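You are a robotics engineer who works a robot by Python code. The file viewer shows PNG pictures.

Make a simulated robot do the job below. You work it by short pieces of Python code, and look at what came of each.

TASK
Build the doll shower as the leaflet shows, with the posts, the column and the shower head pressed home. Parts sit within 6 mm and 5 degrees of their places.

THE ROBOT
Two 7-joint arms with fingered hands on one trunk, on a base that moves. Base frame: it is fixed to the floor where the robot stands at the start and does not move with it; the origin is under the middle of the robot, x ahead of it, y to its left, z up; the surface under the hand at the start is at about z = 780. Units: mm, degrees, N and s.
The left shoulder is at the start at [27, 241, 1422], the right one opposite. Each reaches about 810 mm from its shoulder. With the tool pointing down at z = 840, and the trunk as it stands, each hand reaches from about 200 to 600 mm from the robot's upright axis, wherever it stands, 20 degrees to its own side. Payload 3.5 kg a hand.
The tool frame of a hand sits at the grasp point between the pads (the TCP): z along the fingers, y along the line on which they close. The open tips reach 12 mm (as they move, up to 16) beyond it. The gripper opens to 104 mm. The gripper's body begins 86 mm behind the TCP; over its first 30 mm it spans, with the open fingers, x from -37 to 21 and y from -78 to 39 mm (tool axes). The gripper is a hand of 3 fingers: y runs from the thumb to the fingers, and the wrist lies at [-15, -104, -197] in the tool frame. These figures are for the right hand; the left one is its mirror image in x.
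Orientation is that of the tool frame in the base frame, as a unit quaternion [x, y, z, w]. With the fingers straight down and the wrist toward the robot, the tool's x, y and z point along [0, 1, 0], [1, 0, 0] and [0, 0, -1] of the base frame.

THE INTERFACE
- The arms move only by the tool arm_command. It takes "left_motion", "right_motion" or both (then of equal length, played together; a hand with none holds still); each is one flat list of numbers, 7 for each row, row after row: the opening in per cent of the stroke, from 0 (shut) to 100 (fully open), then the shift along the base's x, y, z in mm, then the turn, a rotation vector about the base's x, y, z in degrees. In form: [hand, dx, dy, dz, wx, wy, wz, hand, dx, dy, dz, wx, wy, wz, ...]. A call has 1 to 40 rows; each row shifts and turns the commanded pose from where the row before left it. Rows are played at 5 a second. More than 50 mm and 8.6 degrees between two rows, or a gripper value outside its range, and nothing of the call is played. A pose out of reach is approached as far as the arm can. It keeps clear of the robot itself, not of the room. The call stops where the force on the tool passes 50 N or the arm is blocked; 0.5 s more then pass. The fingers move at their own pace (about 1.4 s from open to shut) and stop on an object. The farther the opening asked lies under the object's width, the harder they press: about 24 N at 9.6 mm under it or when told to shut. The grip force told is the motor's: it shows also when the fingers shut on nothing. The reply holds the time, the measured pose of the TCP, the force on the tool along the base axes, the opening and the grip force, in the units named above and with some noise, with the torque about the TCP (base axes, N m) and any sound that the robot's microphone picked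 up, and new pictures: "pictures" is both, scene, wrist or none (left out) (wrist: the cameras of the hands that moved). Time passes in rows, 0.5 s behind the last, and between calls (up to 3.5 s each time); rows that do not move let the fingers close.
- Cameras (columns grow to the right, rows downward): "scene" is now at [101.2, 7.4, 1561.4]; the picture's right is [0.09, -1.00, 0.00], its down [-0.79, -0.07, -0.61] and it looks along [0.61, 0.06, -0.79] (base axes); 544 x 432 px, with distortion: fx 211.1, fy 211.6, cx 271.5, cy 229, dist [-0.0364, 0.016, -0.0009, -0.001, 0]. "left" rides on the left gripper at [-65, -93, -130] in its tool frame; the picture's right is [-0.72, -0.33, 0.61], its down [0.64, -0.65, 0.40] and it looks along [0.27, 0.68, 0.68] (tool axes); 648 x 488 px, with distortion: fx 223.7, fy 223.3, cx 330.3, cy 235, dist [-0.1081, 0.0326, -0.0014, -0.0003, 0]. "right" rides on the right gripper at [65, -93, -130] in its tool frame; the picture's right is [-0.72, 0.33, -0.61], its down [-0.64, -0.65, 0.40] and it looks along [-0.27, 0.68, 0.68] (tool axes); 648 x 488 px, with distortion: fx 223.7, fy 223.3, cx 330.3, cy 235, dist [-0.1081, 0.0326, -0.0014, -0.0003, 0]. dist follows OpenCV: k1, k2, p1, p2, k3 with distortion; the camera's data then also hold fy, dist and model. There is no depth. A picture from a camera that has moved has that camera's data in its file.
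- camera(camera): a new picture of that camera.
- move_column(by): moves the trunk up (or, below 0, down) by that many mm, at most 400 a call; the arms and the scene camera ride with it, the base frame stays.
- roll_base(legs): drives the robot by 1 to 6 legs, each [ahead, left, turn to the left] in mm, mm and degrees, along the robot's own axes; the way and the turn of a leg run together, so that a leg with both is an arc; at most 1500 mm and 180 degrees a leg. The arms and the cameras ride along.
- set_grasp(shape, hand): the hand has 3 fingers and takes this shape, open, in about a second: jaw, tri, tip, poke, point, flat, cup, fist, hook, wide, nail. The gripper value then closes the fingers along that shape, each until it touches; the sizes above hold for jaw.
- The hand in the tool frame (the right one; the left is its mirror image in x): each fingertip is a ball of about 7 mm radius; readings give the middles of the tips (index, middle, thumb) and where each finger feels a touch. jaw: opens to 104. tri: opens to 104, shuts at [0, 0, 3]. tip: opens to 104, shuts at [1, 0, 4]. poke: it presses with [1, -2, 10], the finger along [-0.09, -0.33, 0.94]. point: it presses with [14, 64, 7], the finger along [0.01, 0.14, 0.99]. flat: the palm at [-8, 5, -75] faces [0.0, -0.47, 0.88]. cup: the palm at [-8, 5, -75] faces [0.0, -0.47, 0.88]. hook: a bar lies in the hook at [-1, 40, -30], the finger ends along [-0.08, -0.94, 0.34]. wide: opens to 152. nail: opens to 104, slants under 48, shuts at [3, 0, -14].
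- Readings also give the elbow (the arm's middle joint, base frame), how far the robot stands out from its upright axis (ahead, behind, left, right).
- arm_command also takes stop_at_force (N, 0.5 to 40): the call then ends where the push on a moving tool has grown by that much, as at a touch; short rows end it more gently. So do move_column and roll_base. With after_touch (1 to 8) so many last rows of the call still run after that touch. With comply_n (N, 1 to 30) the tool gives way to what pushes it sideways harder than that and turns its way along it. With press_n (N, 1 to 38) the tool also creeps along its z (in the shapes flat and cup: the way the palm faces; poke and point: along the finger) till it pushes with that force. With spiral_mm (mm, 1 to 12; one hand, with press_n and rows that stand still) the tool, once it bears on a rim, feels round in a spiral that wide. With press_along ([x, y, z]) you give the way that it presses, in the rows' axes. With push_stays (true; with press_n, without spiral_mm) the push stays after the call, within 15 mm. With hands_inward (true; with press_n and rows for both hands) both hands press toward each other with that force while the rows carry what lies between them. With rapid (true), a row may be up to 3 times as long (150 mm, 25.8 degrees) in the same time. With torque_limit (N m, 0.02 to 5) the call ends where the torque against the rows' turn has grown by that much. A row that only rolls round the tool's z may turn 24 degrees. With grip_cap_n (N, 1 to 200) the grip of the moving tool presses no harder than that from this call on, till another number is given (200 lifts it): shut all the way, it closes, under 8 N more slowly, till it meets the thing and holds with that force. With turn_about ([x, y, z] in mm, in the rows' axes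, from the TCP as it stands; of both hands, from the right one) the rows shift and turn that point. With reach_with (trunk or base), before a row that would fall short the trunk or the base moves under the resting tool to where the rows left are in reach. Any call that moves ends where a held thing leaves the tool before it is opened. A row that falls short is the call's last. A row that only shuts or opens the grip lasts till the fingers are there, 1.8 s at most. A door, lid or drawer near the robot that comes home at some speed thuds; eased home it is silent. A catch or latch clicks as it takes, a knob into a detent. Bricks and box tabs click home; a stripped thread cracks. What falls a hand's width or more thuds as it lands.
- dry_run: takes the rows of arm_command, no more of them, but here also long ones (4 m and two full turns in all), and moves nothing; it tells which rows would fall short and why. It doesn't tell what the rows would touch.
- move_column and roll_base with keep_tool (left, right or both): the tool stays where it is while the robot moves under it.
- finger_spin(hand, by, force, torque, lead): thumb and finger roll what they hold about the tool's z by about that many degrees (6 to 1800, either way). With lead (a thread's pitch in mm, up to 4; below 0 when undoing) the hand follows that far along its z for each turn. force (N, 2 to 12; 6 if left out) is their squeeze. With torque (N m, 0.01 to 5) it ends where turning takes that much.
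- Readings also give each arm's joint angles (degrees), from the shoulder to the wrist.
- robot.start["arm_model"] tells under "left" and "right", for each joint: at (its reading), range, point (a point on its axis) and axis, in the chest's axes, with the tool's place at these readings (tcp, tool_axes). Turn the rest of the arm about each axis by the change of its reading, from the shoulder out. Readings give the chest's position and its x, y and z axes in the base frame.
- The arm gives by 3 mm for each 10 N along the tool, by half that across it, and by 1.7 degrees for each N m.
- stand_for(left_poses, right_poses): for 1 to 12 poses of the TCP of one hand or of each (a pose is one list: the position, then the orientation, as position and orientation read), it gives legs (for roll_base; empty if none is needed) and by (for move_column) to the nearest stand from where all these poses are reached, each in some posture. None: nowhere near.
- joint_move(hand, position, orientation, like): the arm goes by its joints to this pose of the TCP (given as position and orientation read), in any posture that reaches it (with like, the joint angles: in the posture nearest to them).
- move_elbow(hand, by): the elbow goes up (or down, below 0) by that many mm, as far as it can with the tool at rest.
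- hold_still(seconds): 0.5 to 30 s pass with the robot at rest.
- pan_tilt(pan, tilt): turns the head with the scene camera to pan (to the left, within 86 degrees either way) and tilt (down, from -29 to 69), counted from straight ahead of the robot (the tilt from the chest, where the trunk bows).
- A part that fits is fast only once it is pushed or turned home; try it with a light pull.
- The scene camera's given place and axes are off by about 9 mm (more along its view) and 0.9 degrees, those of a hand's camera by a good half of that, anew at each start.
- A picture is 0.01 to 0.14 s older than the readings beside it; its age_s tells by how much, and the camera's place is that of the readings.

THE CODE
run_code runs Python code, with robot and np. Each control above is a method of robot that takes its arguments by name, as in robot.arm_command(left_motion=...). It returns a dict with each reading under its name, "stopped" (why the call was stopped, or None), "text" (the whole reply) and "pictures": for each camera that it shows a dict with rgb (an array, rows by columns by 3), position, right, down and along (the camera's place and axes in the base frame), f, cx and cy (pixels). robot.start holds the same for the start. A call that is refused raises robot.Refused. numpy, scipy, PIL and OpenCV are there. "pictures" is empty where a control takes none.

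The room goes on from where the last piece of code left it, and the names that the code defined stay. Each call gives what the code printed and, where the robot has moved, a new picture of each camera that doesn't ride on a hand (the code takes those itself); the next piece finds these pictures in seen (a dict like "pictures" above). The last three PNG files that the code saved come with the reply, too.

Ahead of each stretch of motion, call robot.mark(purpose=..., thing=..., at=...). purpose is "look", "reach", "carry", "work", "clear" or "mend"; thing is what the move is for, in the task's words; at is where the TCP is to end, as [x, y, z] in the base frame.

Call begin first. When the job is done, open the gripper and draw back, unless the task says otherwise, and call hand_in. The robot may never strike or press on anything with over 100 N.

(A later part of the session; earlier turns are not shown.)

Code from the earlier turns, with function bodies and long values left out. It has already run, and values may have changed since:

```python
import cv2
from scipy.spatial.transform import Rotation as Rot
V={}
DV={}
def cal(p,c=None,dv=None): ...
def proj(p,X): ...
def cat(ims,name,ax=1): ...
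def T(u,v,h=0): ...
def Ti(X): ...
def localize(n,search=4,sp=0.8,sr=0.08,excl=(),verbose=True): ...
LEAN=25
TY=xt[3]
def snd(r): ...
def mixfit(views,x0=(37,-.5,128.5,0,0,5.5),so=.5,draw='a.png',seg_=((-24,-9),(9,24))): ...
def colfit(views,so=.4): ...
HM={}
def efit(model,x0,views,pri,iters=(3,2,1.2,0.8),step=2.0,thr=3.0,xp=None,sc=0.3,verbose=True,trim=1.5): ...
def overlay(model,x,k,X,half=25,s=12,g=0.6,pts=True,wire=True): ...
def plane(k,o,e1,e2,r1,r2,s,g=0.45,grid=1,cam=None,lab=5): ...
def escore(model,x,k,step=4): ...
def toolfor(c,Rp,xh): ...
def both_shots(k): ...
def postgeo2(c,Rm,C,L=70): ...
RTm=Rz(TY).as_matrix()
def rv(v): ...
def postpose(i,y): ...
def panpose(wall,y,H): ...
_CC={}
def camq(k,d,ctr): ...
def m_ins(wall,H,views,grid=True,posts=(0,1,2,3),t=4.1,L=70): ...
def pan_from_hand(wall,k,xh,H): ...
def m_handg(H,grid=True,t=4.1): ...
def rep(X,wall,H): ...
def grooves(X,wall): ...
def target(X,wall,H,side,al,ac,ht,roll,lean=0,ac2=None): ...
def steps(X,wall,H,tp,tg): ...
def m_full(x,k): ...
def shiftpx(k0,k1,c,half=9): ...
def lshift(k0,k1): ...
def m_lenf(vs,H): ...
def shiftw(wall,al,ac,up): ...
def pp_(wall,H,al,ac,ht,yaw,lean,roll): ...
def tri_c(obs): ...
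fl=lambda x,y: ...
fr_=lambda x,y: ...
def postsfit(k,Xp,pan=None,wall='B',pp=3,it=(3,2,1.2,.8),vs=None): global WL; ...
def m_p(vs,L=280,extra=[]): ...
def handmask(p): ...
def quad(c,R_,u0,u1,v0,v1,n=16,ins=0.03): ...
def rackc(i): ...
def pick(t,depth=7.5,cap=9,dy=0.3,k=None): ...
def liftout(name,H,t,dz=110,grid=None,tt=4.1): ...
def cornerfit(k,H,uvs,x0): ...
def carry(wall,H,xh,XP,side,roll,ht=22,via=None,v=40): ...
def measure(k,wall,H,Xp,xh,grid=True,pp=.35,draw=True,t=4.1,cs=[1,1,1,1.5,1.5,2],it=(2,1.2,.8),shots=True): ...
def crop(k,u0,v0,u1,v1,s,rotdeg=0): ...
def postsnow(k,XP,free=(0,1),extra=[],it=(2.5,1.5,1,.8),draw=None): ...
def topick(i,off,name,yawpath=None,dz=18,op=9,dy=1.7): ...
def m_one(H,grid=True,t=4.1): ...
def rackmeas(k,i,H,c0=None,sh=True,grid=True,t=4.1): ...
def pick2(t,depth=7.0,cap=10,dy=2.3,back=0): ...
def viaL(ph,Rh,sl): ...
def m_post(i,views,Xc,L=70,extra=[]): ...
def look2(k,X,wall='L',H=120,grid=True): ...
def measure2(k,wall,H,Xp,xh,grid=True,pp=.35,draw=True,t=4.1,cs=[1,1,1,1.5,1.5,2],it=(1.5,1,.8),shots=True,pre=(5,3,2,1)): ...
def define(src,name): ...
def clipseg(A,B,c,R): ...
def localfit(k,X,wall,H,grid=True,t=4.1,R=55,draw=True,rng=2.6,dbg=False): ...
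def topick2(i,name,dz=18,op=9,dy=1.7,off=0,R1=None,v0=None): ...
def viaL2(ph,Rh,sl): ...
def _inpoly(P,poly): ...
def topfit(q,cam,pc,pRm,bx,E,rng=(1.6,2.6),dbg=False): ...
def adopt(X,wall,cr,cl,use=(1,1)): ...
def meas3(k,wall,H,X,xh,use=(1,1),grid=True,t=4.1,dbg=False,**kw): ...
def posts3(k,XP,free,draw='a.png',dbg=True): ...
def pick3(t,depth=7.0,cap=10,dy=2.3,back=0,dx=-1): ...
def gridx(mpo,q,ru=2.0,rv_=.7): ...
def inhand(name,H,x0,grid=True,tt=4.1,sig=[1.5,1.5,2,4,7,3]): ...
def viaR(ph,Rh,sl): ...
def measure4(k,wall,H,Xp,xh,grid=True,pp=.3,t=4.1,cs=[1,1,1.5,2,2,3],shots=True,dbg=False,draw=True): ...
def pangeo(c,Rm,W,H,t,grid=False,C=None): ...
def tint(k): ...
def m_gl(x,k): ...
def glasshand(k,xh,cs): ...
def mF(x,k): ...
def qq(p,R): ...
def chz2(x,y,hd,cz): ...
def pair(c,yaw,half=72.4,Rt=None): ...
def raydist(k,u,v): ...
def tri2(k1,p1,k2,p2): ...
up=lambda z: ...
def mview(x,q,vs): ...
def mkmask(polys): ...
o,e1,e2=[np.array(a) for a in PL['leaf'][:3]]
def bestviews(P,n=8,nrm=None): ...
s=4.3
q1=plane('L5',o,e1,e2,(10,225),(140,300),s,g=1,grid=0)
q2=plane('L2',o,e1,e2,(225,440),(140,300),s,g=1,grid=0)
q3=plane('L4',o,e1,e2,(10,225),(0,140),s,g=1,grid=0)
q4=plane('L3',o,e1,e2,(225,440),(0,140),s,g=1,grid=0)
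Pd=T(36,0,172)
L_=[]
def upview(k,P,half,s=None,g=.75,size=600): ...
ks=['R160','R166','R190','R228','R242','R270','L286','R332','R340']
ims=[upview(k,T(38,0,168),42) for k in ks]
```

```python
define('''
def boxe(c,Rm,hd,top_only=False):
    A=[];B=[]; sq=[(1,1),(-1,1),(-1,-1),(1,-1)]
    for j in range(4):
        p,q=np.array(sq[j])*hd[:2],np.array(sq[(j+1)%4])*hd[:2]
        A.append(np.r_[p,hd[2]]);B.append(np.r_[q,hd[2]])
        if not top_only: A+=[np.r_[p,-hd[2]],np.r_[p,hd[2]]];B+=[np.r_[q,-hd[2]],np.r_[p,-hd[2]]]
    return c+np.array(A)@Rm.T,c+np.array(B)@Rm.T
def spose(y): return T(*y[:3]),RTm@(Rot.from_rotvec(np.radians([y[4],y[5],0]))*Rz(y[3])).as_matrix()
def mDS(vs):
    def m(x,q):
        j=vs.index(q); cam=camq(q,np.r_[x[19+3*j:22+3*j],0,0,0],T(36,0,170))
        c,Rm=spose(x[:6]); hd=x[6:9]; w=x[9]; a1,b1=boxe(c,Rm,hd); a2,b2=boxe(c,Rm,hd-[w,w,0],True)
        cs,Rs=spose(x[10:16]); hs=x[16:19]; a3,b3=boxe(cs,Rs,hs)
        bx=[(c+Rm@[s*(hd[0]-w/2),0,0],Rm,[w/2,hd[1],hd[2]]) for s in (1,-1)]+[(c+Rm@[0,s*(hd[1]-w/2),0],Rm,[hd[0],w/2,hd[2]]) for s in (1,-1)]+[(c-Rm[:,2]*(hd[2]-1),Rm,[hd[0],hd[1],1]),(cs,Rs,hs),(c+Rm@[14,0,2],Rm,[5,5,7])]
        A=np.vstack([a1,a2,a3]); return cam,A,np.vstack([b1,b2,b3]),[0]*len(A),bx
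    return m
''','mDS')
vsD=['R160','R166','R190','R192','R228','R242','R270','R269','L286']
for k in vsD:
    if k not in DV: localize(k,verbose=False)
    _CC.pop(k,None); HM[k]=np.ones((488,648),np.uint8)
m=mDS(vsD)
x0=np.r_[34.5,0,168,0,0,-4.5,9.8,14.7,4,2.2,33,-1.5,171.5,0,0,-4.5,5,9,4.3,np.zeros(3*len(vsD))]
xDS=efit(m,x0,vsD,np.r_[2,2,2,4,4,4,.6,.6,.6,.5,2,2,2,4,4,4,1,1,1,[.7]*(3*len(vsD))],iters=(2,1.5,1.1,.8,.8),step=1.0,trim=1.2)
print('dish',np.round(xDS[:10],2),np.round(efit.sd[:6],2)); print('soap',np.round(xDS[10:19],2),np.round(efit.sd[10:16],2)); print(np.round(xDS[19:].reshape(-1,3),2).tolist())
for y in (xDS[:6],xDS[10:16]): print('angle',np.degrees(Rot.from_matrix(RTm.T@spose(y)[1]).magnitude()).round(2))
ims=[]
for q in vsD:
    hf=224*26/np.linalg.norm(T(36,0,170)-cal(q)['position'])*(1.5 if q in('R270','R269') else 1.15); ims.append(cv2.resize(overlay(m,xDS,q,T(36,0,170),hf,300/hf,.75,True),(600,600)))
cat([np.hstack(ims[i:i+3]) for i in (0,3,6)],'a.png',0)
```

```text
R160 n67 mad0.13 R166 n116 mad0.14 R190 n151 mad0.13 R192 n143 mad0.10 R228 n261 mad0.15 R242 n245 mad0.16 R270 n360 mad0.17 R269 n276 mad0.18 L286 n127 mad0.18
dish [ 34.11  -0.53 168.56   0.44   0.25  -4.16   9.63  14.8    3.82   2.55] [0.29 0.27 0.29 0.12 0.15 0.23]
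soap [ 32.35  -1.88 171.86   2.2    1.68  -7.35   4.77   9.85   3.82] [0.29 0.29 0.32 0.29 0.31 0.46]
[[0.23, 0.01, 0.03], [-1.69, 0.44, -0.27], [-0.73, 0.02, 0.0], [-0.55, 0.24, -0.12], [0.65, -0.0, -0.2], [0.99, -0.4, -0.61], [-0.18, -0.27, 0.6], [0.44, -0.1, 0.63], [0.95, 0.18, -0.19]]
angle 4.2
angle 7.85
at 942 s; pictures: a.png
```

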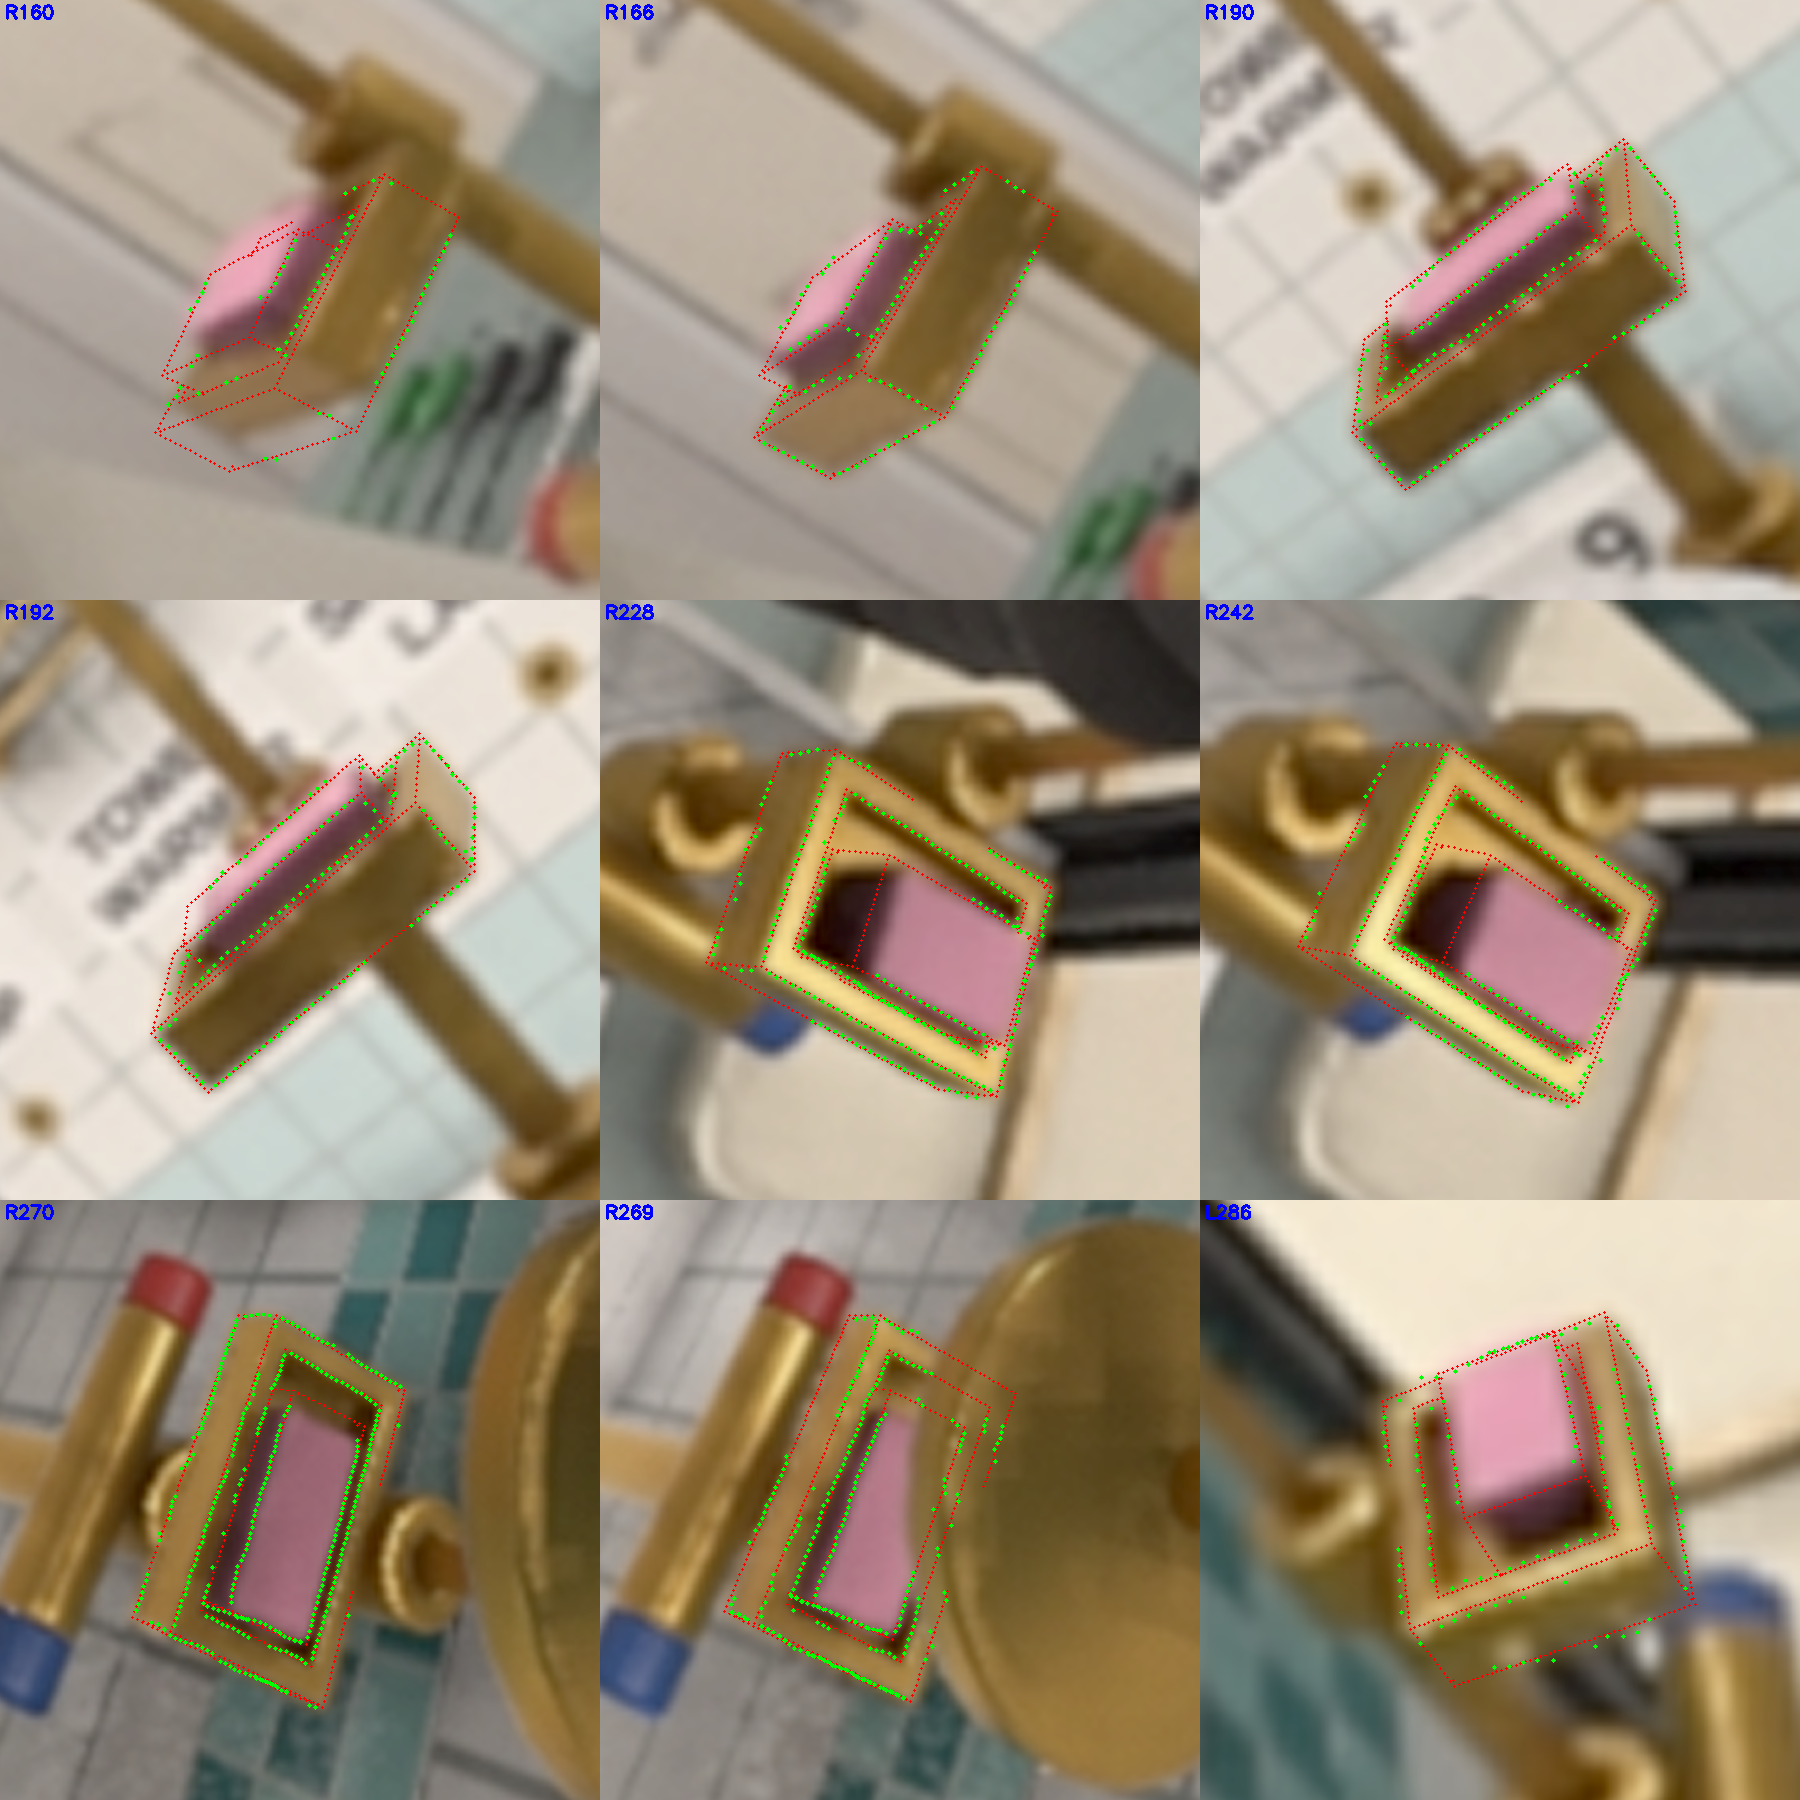

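```python
vsD=['R166','R164','R190','R192','R195','R228','R242','R227','R270','L286','R254','R241']
for k in vsD:
    if k not in DV: localize(k,verbose=False)
    _CC.pop(k,None); HM[k]=np.ones((488,648),np.uint8)
m=mDS(vsD)
x0=np.r_[xDS[:10],32.4,-2.6,171.7,2,.3,-4.3,4.8,9,4,np.zeros(3*len(vsD))]; x0[19:25]=[-1.7,.4,-.3,-1.7,.4,-.3]
pri=np.r_[2,2,2,4,4,4,.6,.6,.6,.5,2,2,2,4,.01,.01,.5,.3,.5,[.7]*(3*len(vsD))]
xp=x0.copy(); xp[19:]=0
x1=efit(m,x0,vsD,pri,iters=(1.8,1.2,.9),step=1.0,trim=1.2,xp=xp)
pri[14:16]=4; xDS2=efit(m,x1,vsD,pri,iters=(.9,.8),step=1.0,trim=1.5,xp=xp)
for x in (x1,xDS2):
    print('dish',np.round(x[:10],2),'soap',np.round(x[10:19],2),[np.degrees(Rot.from_matrix(RTm.T@spose(y)[1]).magnitude()).round(2) for y in (x[:6],x[10:16])])
print(np.round(efit.sd[:19],2)); print(np.round(xDS2[19:].reshape(-1,3),2).tolist())
ims=[]
for q in vsD:
    hf=224*24/np.linalg.norm(T(36,0,170)-cal(q)['position'])*(1.5 if q in('R270','R269') else 1.15); ims.append(cv2.resize(overlay(m,xDS2,q,T(35,0,170),hf,240/hf,.75,True),(480,480)))
cat([np.hstack(ims[i:i+4]) for i in (0,4,8)],'a.png',0)
```

```text
R166 n116 mad0.16 R164 n110 mad0.16 R190 n148 mad0.15 R192 n146 mad0.15 R195 n134 mad0.13 R228 n282 mad0.18 R242 n249 mad0.14 R227 n281 mad0.16 R270 n412 mad0.24 L286 n152 mad0.16 R254 n189 mad0.11 R241 n215 mad0.22
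  R166 n107 mad0.13 R164 n101 mad0.14 R190 n136 mad0.14 R192 n130 mad0.11 R195 n121 mad0.12 R228 n254 mad0.17 R242 n233 mad0.13 R227 n242 mad0.15 R270 n365 mad0.20 L286 n139 mad0.15 R254 n167 mad0.11 R241 n197 mad0.17
dish [ 34.34  -0.79 168.56   0.32   0.06  -4.2    9.77  14.9    3.76   2.68] soap [ 32.4   -3.21 171.59   1.09   0.3   -4.3    4.89   8.78   3.9 ] [np.float64(4.21), np.float64(4.45)]
dish [ 34.3   -0.77 168.55   0.34   0.14  -4.23   9.76  14.93   3.77   2.68] soap [ 32.42  -3.12 171.58   1.24   0.97  -5.49   4.87   8.81   3.95] [np.float64(4.25), np.float64(5.71)]
[0.25 0.24 0.26 0.1  0.13 0.2  0.03 0.04 0.02 0.03 0.25 0.25 0.28 0.31 0.33 0.42 0.03 0.05 0.1 ]
[[-1.62, 0.38, -0.27], [-2.24, 0.64, -0.44], [-0.8, -0.37, 0.08], [-0.01, -0.03, -0.19], [-0.22, -0.23, -0.08], [0.51, 0.31, 0.33], [0.85, -0.08, -0.05], [0.59, -0.07, 0.01], [-0.06, -0.47, 0.55], [0.97, 0.08, 0.03], [1.09, 0.07, -0.04], [0.9, -0.14, 0.08]]
at 942 s; pictures: a.png
```

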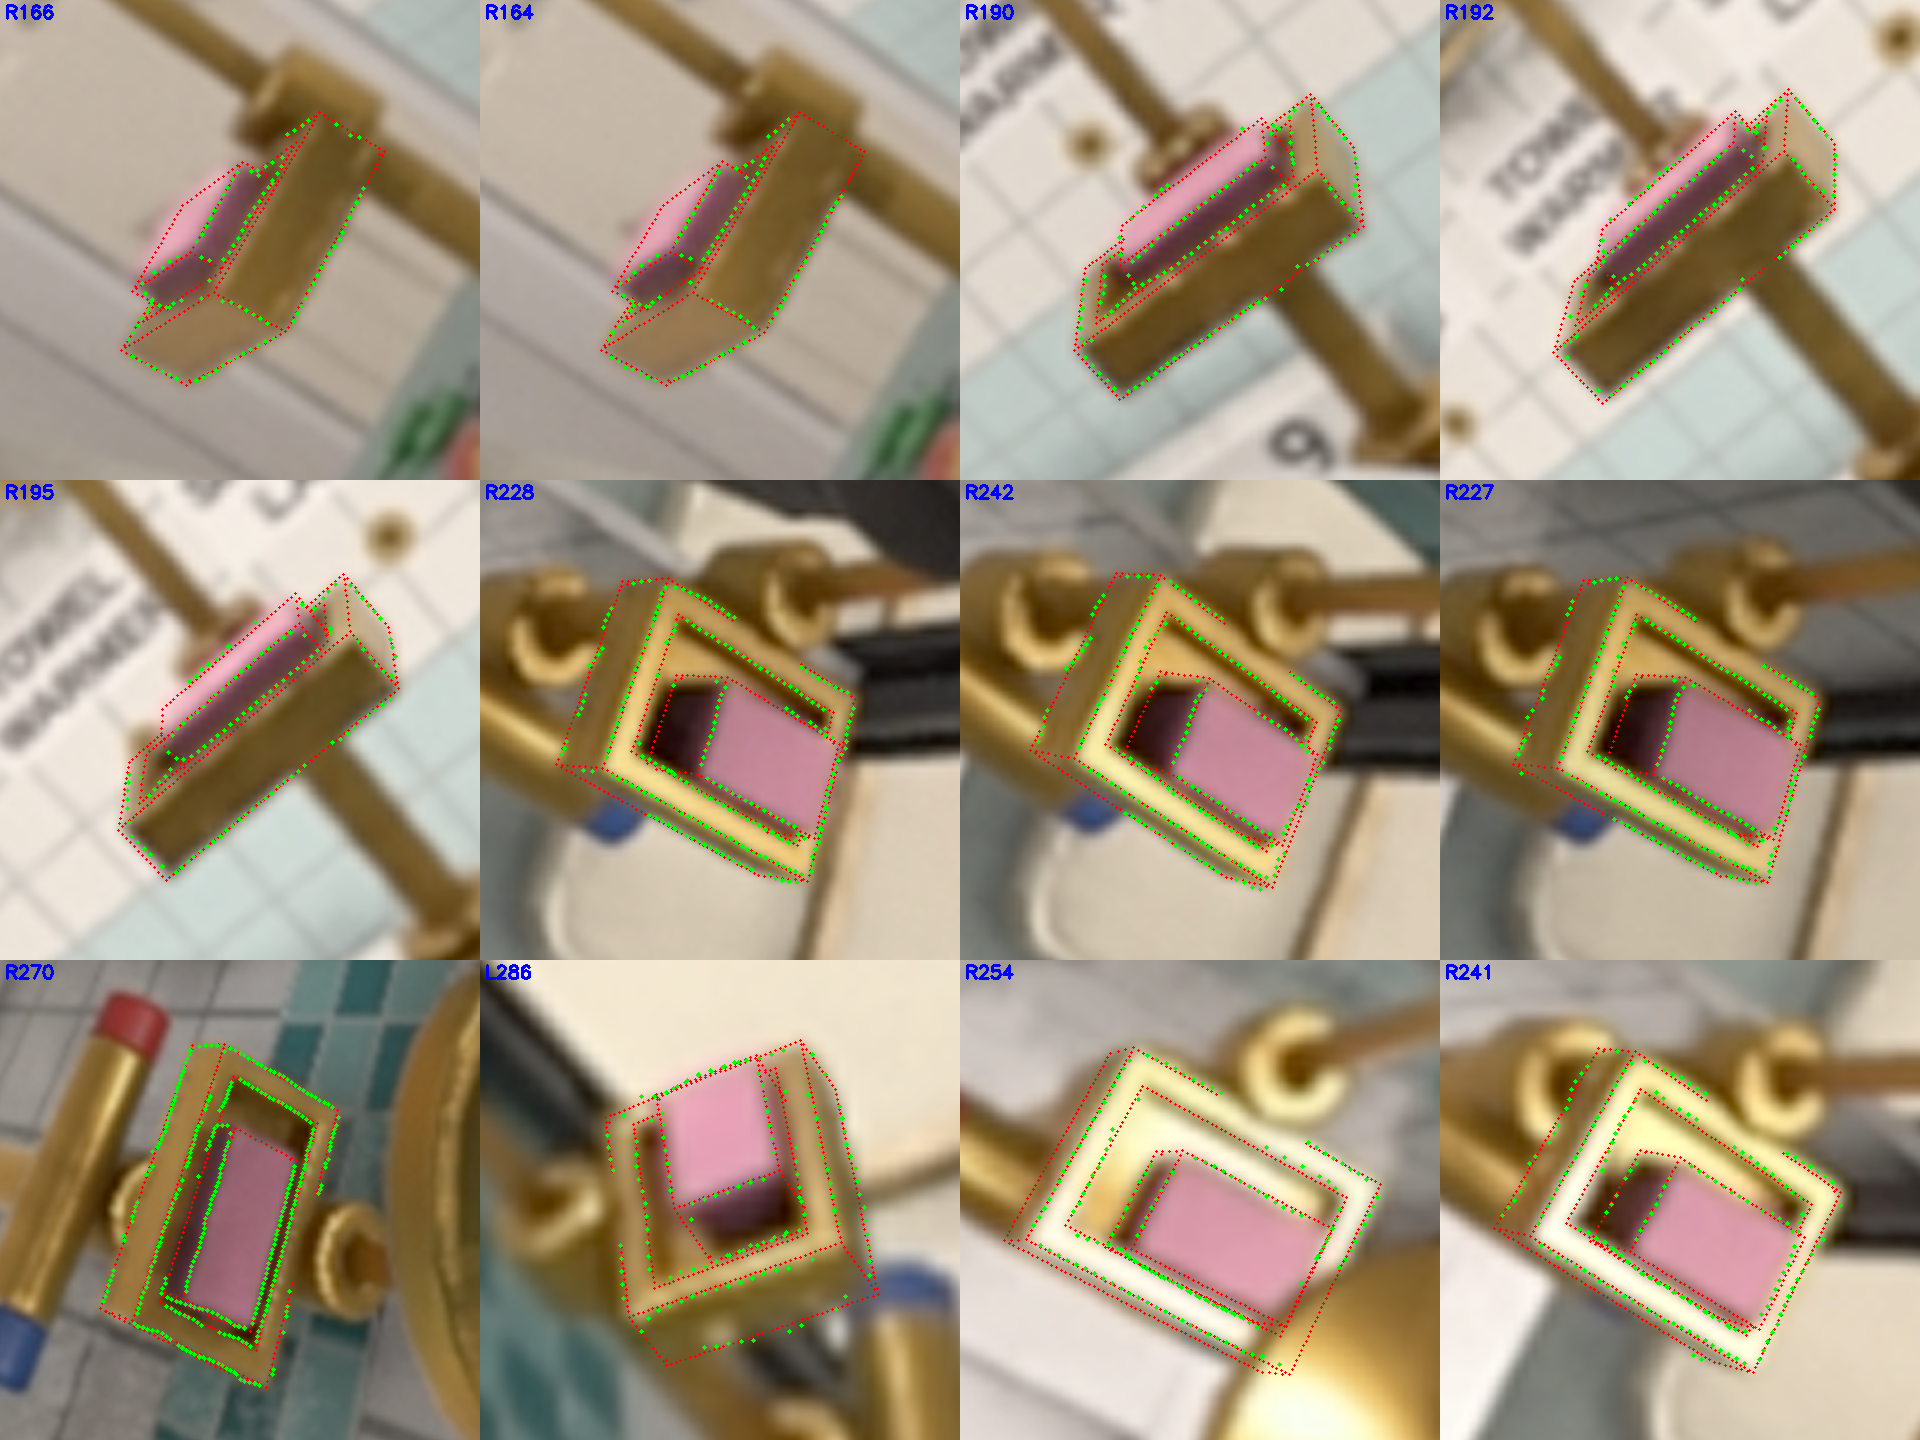

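```python
def fitset(vs,x0,free_size=True,draw=None):
    for k in vs:
        if k not in DV: localize(k,verbose=False)
        _CC.pop(k,None); HM[k]=np.ones((488,648),np.uint8)
    # per view: coarse image shift first
    sh=[]
    for k in vs:
        m1=mDS([k]); C=np.array(cal(k)['position']); n_=T(35,0,170)-C; n_/=np.linalg.norm(n_); e1_=np.cross(n_,[0,0,1.]); e1_/=np.linalg.norm(e1_); e2_=np.cross(e1_,n_)
        gs=[a*e1_+b*e2_ for a in np.arange(-4,4.1,.5) for b in np.arange(-2,2.1,.5)]
        sh.append(gs[int(np.argmax([escore(m1,np.r_[x0[:19],g],k) for g in gs]))])
    m=mDS(vs); xx=np.r_[x0[:19],np.ravel(sh)]; s=.15 if free_size else 0
    x=efit(m,xx,vs,np.r_[1,1,1,4,4,4,s,s,s,s,1,1,1,4,.01,.01,s,s,s,[1.5]*(3*len(vs))],iters=(1.2,.9,.8),step=.8,trim=1.6,verbose=False)
    print(vs,'\n  dish ypr',np.round(x[3:6],2),'sd',np.round(efit.sd[3:6],2),'size',np.round(x[6:10],2),'soap yaw',x[13].round(2),efit.sd[13].round(2),'soap-dish',np.round(x[10:13]-x[:3],2))
    return x
for vs in (['R159','R160','R161','R162','R163','R164','R165','R166'],['R189','R190','R191','R192','R193','R194','R195'],['R198','R199','R200','R203'],['R226','R227','R228','R241','R242'],['L205','L220','L240','L260','L280','L286'],['R269','R270','R254','R255']):
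    try: fitset(vs,x1)
    except Exception as e: print(vs,e)
for vs in (['R164','R166','R190','R192'],['R190','R195','R198','R200','L205','L210']):
    try: colfit(vs)
    except Exception as e: print(e)
```

```text
['R159', 'R160', 'R161', 'R162', 'R163', 'R164', 'R165', 'R166'] 
  dish ypr [ 0.6  -1.   -3.04] sd [0.23 0.15 0.23] size [ 9.54 15.02  3.97  2.24] soap yaw 1.21 0.56 soap-dish [-1.44 -2.49  3.09]
['R189', 'R190', 'R191', 'R192', 'R193', 'R194', 'R195'] 
  dish ypr [ 0.43  0.29 -1.84] sd [0.25 0.17 0.37] size [ 9.77 14.63  3.94  2.46] soap yaw 1.28 0.96 soap-dish [-2.7  -2.85  3.53]
['R198', 'R199', 'R200', 'R203'] 
  dish ypr [ 0.34 -0.11 -2.19] sd [0.71 0.36 0.62] size [ 9.7  14.83  3.92  2.63] soap yaw 3.16 2.93 soap-dish [-1.74 -3.88  2.94]
['R226', 'R227', 'R228', 'R241', 'R242'] 
  dish ypr [-0.04 -0.67 -4.56] sd [0.16 0.46 0.28] size [ 9.9  14.95  3.62  2.69] soap yaw 0.96 0.36 soap-dish [-2.54 -1.12  4.55]
['L205', 'L220', 'L240', 'L260', 'L280', 'L286'] 'L280'
['R269', 'R270', 'R254', 'R255'] 
  dish ypr [ 0.6   1.14 -0.24] sd [0.15 0.27 0.51] size [ 9.97 14.84  3.58  2.5 ] soap yaw 1.47 0.31 soap-dish [-1.9  -2.38  3.19]
['R164', 'R166', 'R190', 'R192'] column lean [ 0.41 -0.04] [4.22 1.62]
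['R190', 'R195', 'R198', 'R200', 'L205', 'L210'] column lean [-0.11 -0.09] [3.89 1.39]
at 942 s; pictures: none, as the robot has not moved
```

```python
x=fitset(['R226','R227','R228','R241','R242','R269','R270','R254','R255','L286','L279'],x1)
uax,vax=RTm[:,0],RTm[:,1]
ks=['L205','L286','R310','L323','R323','R340','L340','S340']
ims=[upview(k,T(35,0,190),85,size=480) for k in ks]
cat([np.hstack(ims[:4]),np.hstack(ims[4:])],'a.png',0)
```

```text
['R226', 'R227', 'R228', 'R241', 'R242', 'R269', 'R270', 'R254', 'R255', 'L286', 'L279'] 
  dish ypr [ 0.15  0.11 -4.22] sd [0.1  0.19 0.24] size [ 9.86 14.98  3.59  2.66] soap yaw 1.32 0.23 soap-dish [-2.19 -2.26  3.39]
at 942 s; pictures: a.png
```

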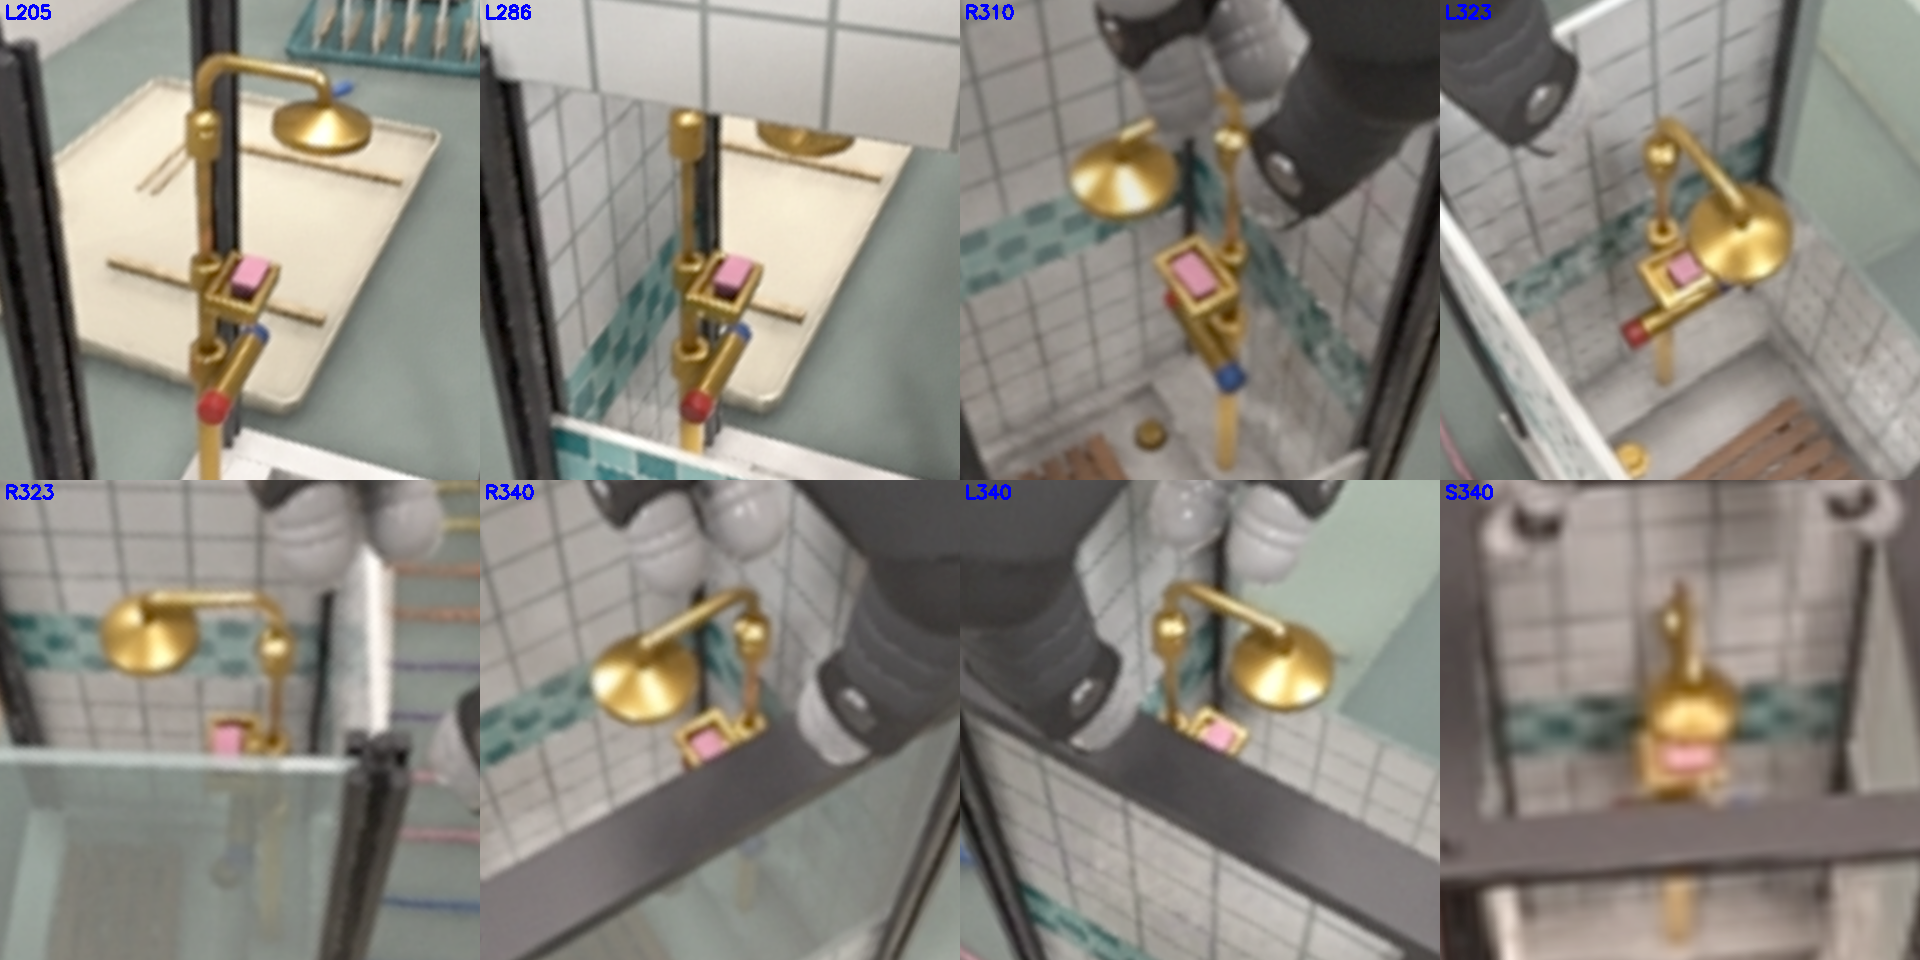

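```python
def ringe(c,Rm,r,n=24):
    an=np.linspace(0,2*np.pi,n+1); P=c+(np.c_[np.cos(an),np.sin(an),0*an]*r)@Rm.T; return P[:-1],P[1:]
def cyle(a,b,r,C):
    ax=(b-a)/np.linalg.norm(b-a); l=np.cross(ax,(a+b)/2-C); l/=np.linalg.norm(l); return np.array([a+l*r,a-l*r]),np.array([b+l*r,b-l*r])
def mHD(vs):
    def m(x,q):
        j=vs.index(q); cam=camq(q,np.r_[x[11+3*j:14+3*j],0,0,0],T(36,0,230)); C=np.array(cam['position']); c,Rm=spose(x[:6]); ex_,ez_=-Rm[:,0],Rm[:,2]
        La,hd,rd,ha,rs=x[6:11]; E=[cyle(c+ez_*-4,c+ez_*4,rs,C),cyle(c+ez_*ha+ex_*9,c+ez_*ha+ex_*(La-9),2.4,C)]
        rc=c+ex_*La+ez_*hd; d=Rm.T@(C-rc); a,b=ringe(rc+ez_*1.5,Rm,rd); far=((a+b)/2-rc)@Rm[:,:2]@d[:2]<0; E.append((a[far],b[far])); a,b=ringe(rc-ez_*1.5,Rm,rd); E.append((a[~far],b[~far]))
        A=np.vstack([e[0] for e in E]); return cam,A,np.vstack([e[1] for e in E]),[0]*len(A),[]
    return m
vsH=['R340','L340','L323','R323','R310']
for k in vsH: _CC.pop(k,None)
m=mHD(vsH); xHD=efit(m,np.r_[50,0,228,0,0,0,40,5,15.5,26,5.3,np.zeros(15)],vsH,np.r_[3,3,3,5,1,1,3,5,2,4,1,[.4]*15],iters=(4,3,2,1.2,.9),step=1,trim=.5)
print(np.round(xHD[:11],2),np.round(efit.sd[:6],2))
ims=[cv2.resize(overlay(m,xHD,q,T(30,0,238),32,8,.75,True),(480,480)) for q in vsH[:4]]
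ims2=[cv2.resize(plane(k,T(0,0,-4),-vax,uax,(-70,70),(-70,70),4,g=.7,grid=10,lab=50),(480,480)) for k in ['L323','R310','S340','L209']]
cat([np.hstack(ims),np.hstack(ims2)],'a.png',0)
x,m=frameown('L340',np.r_[T(-1,0,292),TY+.3,0,0]); print('frame',np.round(Ti(x[:3]),2),np.round(x[3:]-[TY,0,0],2))
x,m=frameown('R340',np.r_[T(-1,0,292),TY+.3,0,0]); print('frame',np.round(Ti(x[:3]),2),np.round(x[3:]-[TY,0,0],2))
```

```text
R340 n33 mad0.17 L340 n42 mad0.22 L323 n60 mad0.19 R323 n67 mad0.16 R310 n33 mad0.11
[ 47.74   0.4  228.64   3.89  -1.3   -0.83  41.19  13.31  14.75  21.86   4.8 ] [0.47 0.43 2.18 0.45 0.55 0.69]
  L340 n272 mad0.09
frame [ -1.26  -0.56 291.9 ] [ 0.37  0.06 -0.09]
  R340 n246 mad0.09
frame [ -0.99   0.67 291.29] [ 0.17  0.09 -0.12]
at 942 s; pictures: a.png
```

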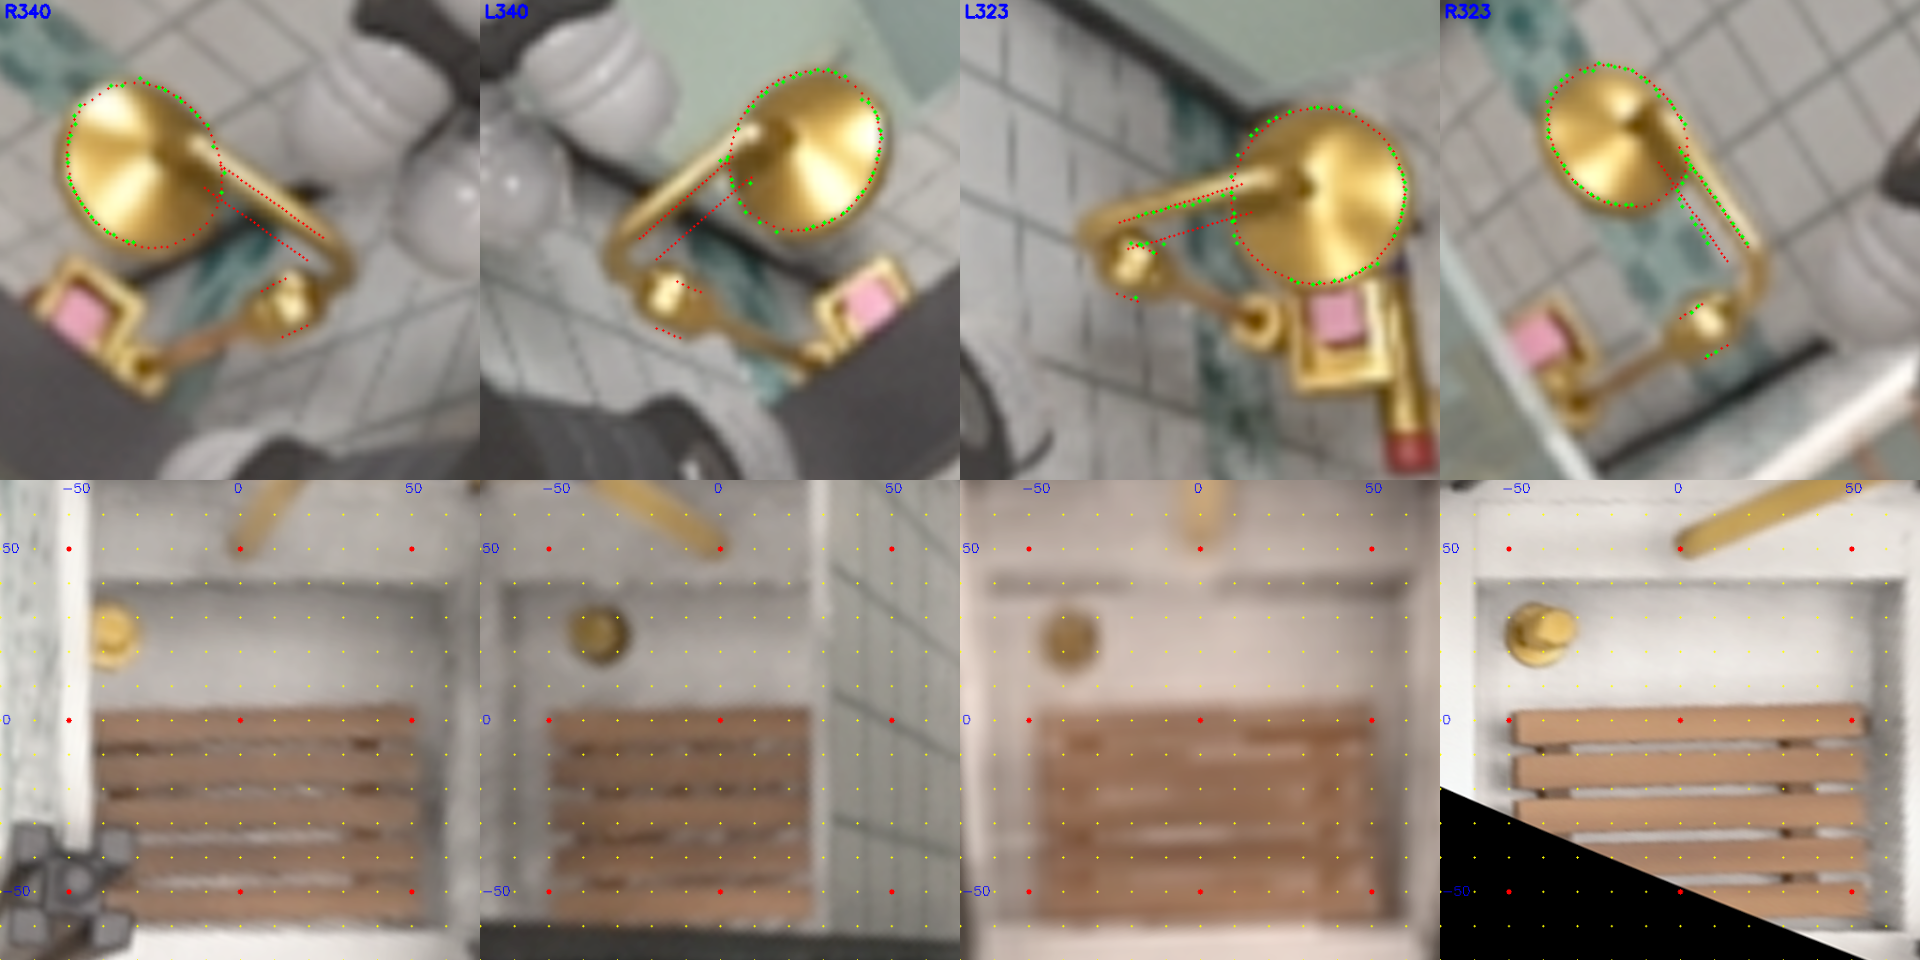

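```python
def mHD(vs,sh=True):
    def m(x,q):
        j=vs.index(q); cam=camq(q,np.r_[x[12+3*j:15+3*j],0,0,0],T(36,0,230)); C=np.array(cam['position']); c,Rm=spose(x[:6]); ex_,ez_=-Rm[:,0],Rm[:,2]
        La,hd,rd,ha,rs,rp=x[6:12]; E=[cyle(c+ez_*-5,c+ez_*5,rs,C),cyle(c+ez_*ha+ex_*8,c+ez_*ha+ex_*(La-9),rp,C)]
        rc=c+ex_*La+ez_*hd; d=Rm.T@(C-rc); a,b=ringe(rc+ez_*1.5,Rm,rd); far=((a+b)/2-rc)@Rm[:,:2]@d[:2]<0; E.append((a[far],b[far])); a,b=ringe(rc-ez_*1.5,Rm,rd); E.append((a[~far],b[~far]))
        A=np.vstack([e[0] for e in E]); return cam,A,np.vstack([e[1] for e in E]),[0]*len(A),[]
    return m
vsH=['L205','L240','R226','R230','R243','R253','R256','R212']
for k in vsH:
    if k not in DV: localize(k,verbose=False)
    _CC.pop(k,None); HM.pop(k,None)
m=mHD(vsH); x0=np.r_[48.5,0,228,1,0,-.5,41,12,15.2,27.5,5.2,2.6,np.zeros(3*len(vsH))]
xHD=efit(m,x0,vsH,np.r_[3,3,1,5,1,1,3,5,2,4,1,.5,[.5]*(3*len(vsH))],iters=(2.5,1.8,1.2,.9),step=1,trim=.5)
print(np.round(xHD[:12],2),np.round(efit.sd[:6],2))
ims=[cv2.resize(overlay(m,xHD,q,T(30,0,238),224*42/np.linalg.norm(T(30,0,238)-cal(q)['position']),6,.75,True),(480,480)) for q in vsH]
cat([np.hstack(ims[:4]),np.hstack(ims[4:])],'a.png',0)
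```

```text
L205 n102 mad0.08 L240 n102 mad0.10 R226 n163 mad0.11 R230 n146 mad0.15 R243 n151 mad0.12 R253 n145 mad0.11 R256 n158 mad0.11 R212 n103 mad0.17
[ 49.07  -0.64 228.     2.7    0.63  -1.87  41.03  11.85  15.98  27.64   4.9    2.  ] [0.28 0.39 0.95 0.22 0.22 0.27]
at 942 s; pictures: a.png
```

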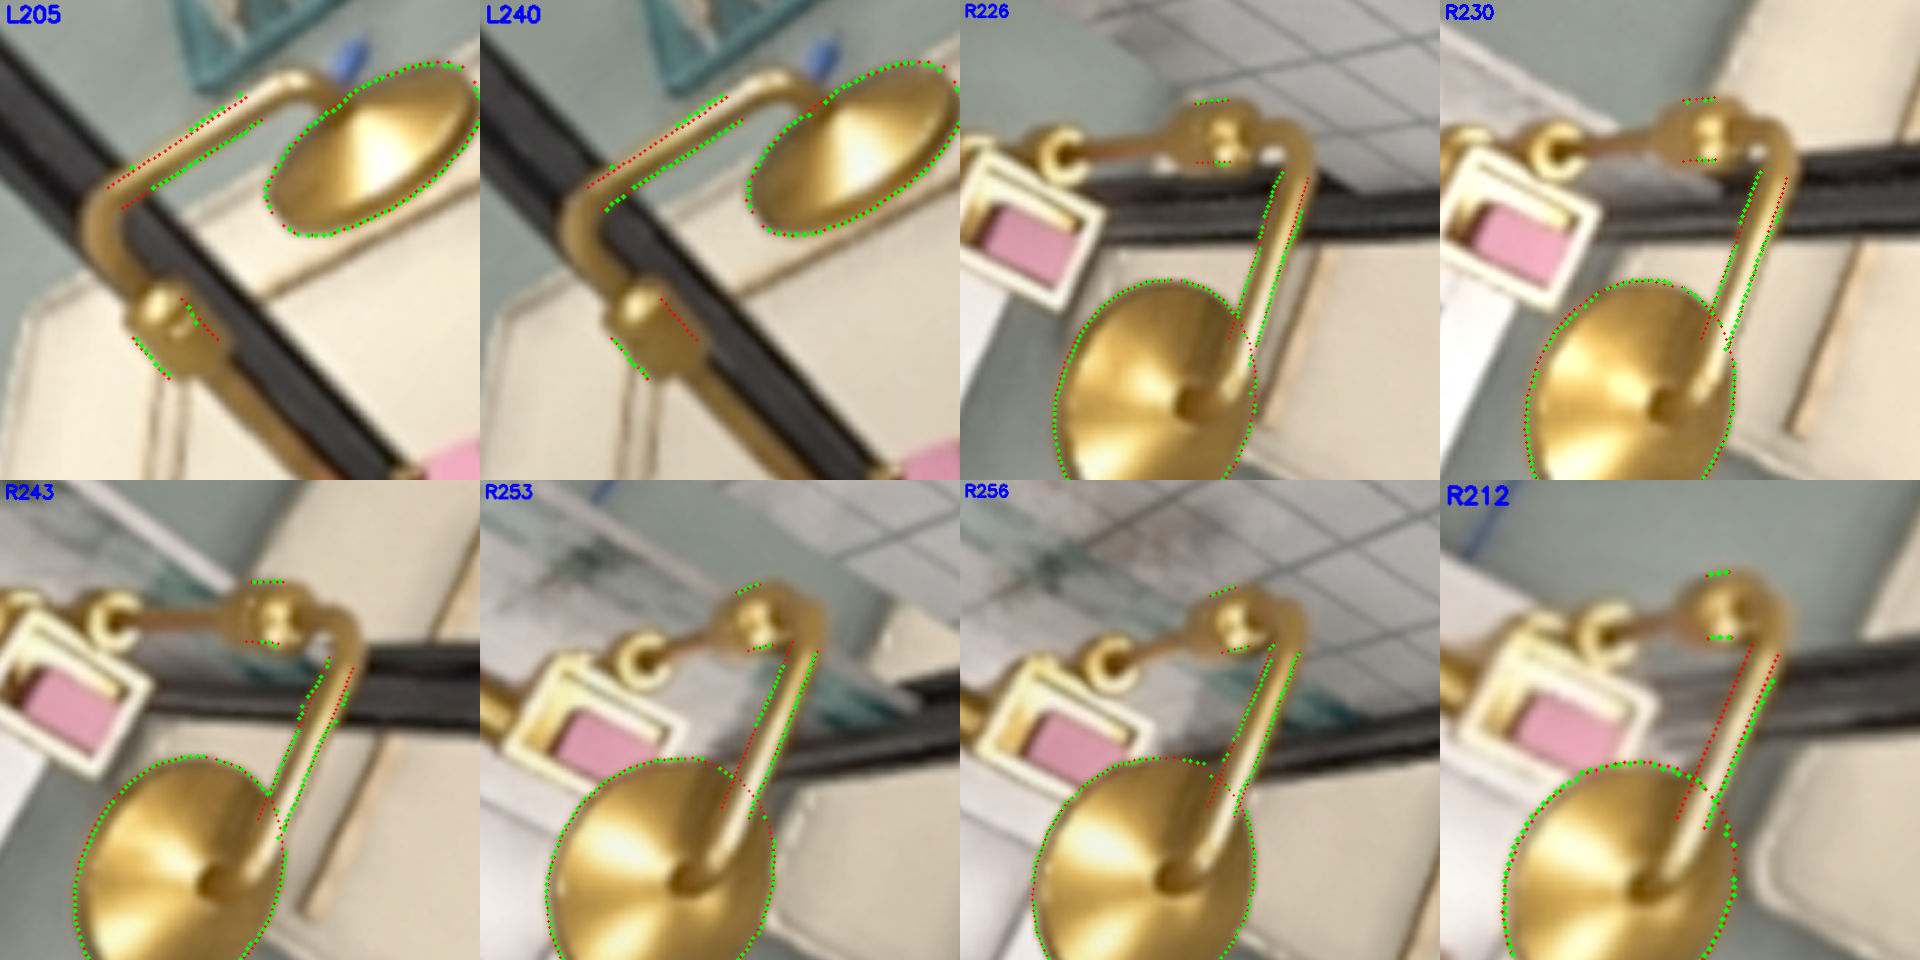

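```python
ims=[]
for vsH in (['R340','L340'],['L323','R323'],['R340','L340','L323','R323','R310','R322']):
    for k in vsH: _CC.pop(k,None)
    m=mHD(vsH); x0=np.r_[xHD[:12],np.zeros(3*len(vsH))]; x0[0]=48.3
    x=efit(m,x0,vsH,np.r_[3,3,1,5,1,1,0,0,0,0,0,0,[.4]*(3*len(vsH))],iters=(1.8,1.2,.9),step=.8,trim=.5)
    print(vsH,np.round(x[:6],2),np.round(efit.sd[:6],2),'angle',np.linalg.norm(x[3:6]).round(2))
ims=[cv2.resize(overlay(m,x,q,T(30,0,238),224*42/np.linalg.norm(T(30,0,238)-cal(q)['position']),6,.75,True),(480,480)) for q in vsH]
cat([np.hstack(ims[:3]),np.hstack(ims[3:])],'b.png',0)
for vs in (['R270','R269','R228','R242','L286'],['L323','R310','R270']):
    try: print(mixfit(vs,draw='a.png'))
    except Exception as e: print(e)
```

```text
R340 n49 mad0.13 L340 n24 mad0.11
['R340', 'L340'] [ 48.34  -0.86 228.58   1.77   1.09  -1.82] [0.38 1.91 0.64 2.65 0.75 0.79] angle 2.77
  L323 n61 mad0.18 R323 n67 mad0.20
['L323', 'R323'] [ 47.87  -2.85 227.87  -1.2    1.12  -0.67] [0.34 0.66 0.53 0.67 0.7  0.59] angle 1.77
  R340 n51 mad0.20 L340 n38 mad0.27 L323 n71 mad0.19 R323 n76 mad0.24 R310 n33 mad0.19 R322 n23 mad0.15
['R340', 'L340', 'L323', 'R323', 'R310', 'R322'] [ 48.43  -1.34 227.67   0.93   2.82   0.15] [0.23 0.43 0.43 0.5  0.4  0.51] angle 2.97
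fit [ 36.25  -0.5  127.74  -0.2    1.81   5.36  -0.14  -0.02   0.09  -0.13  -0.01  -0.12   0.23   0.02   0.07   0.17   0.01   0.08  -0.17  -0.01  -0.16] sd [0.64 0.3  1.44 0.34 0.72 0.05 0.36 0.5  0.45 0.31 0.5  0.45 0.29 0.5  0.47 0.3  0.5  0.48 0.29 0.5  0.47] n 151 med 0.15
[ 36.25  -0.5  127.74  -0.2    1.81   5.36]
fit [ 36.8   -0.5  126.94   0.79   3.49   5.49  -0.36  -0.03  -0.09   0.43   0.04   0.16  -0.09  -0.    -0.17] sd [0.69 0.3  1.5  0.6  1.1  0.06 0.34 0.5  0.48 0.34 0.5  0.49 0.4  0.5  0.47] n 105 med 0.14
[ 36.8   -0.5  126.94   0.79   3.49   5.49]
at 942 s; pictures: b.png, a.png
```

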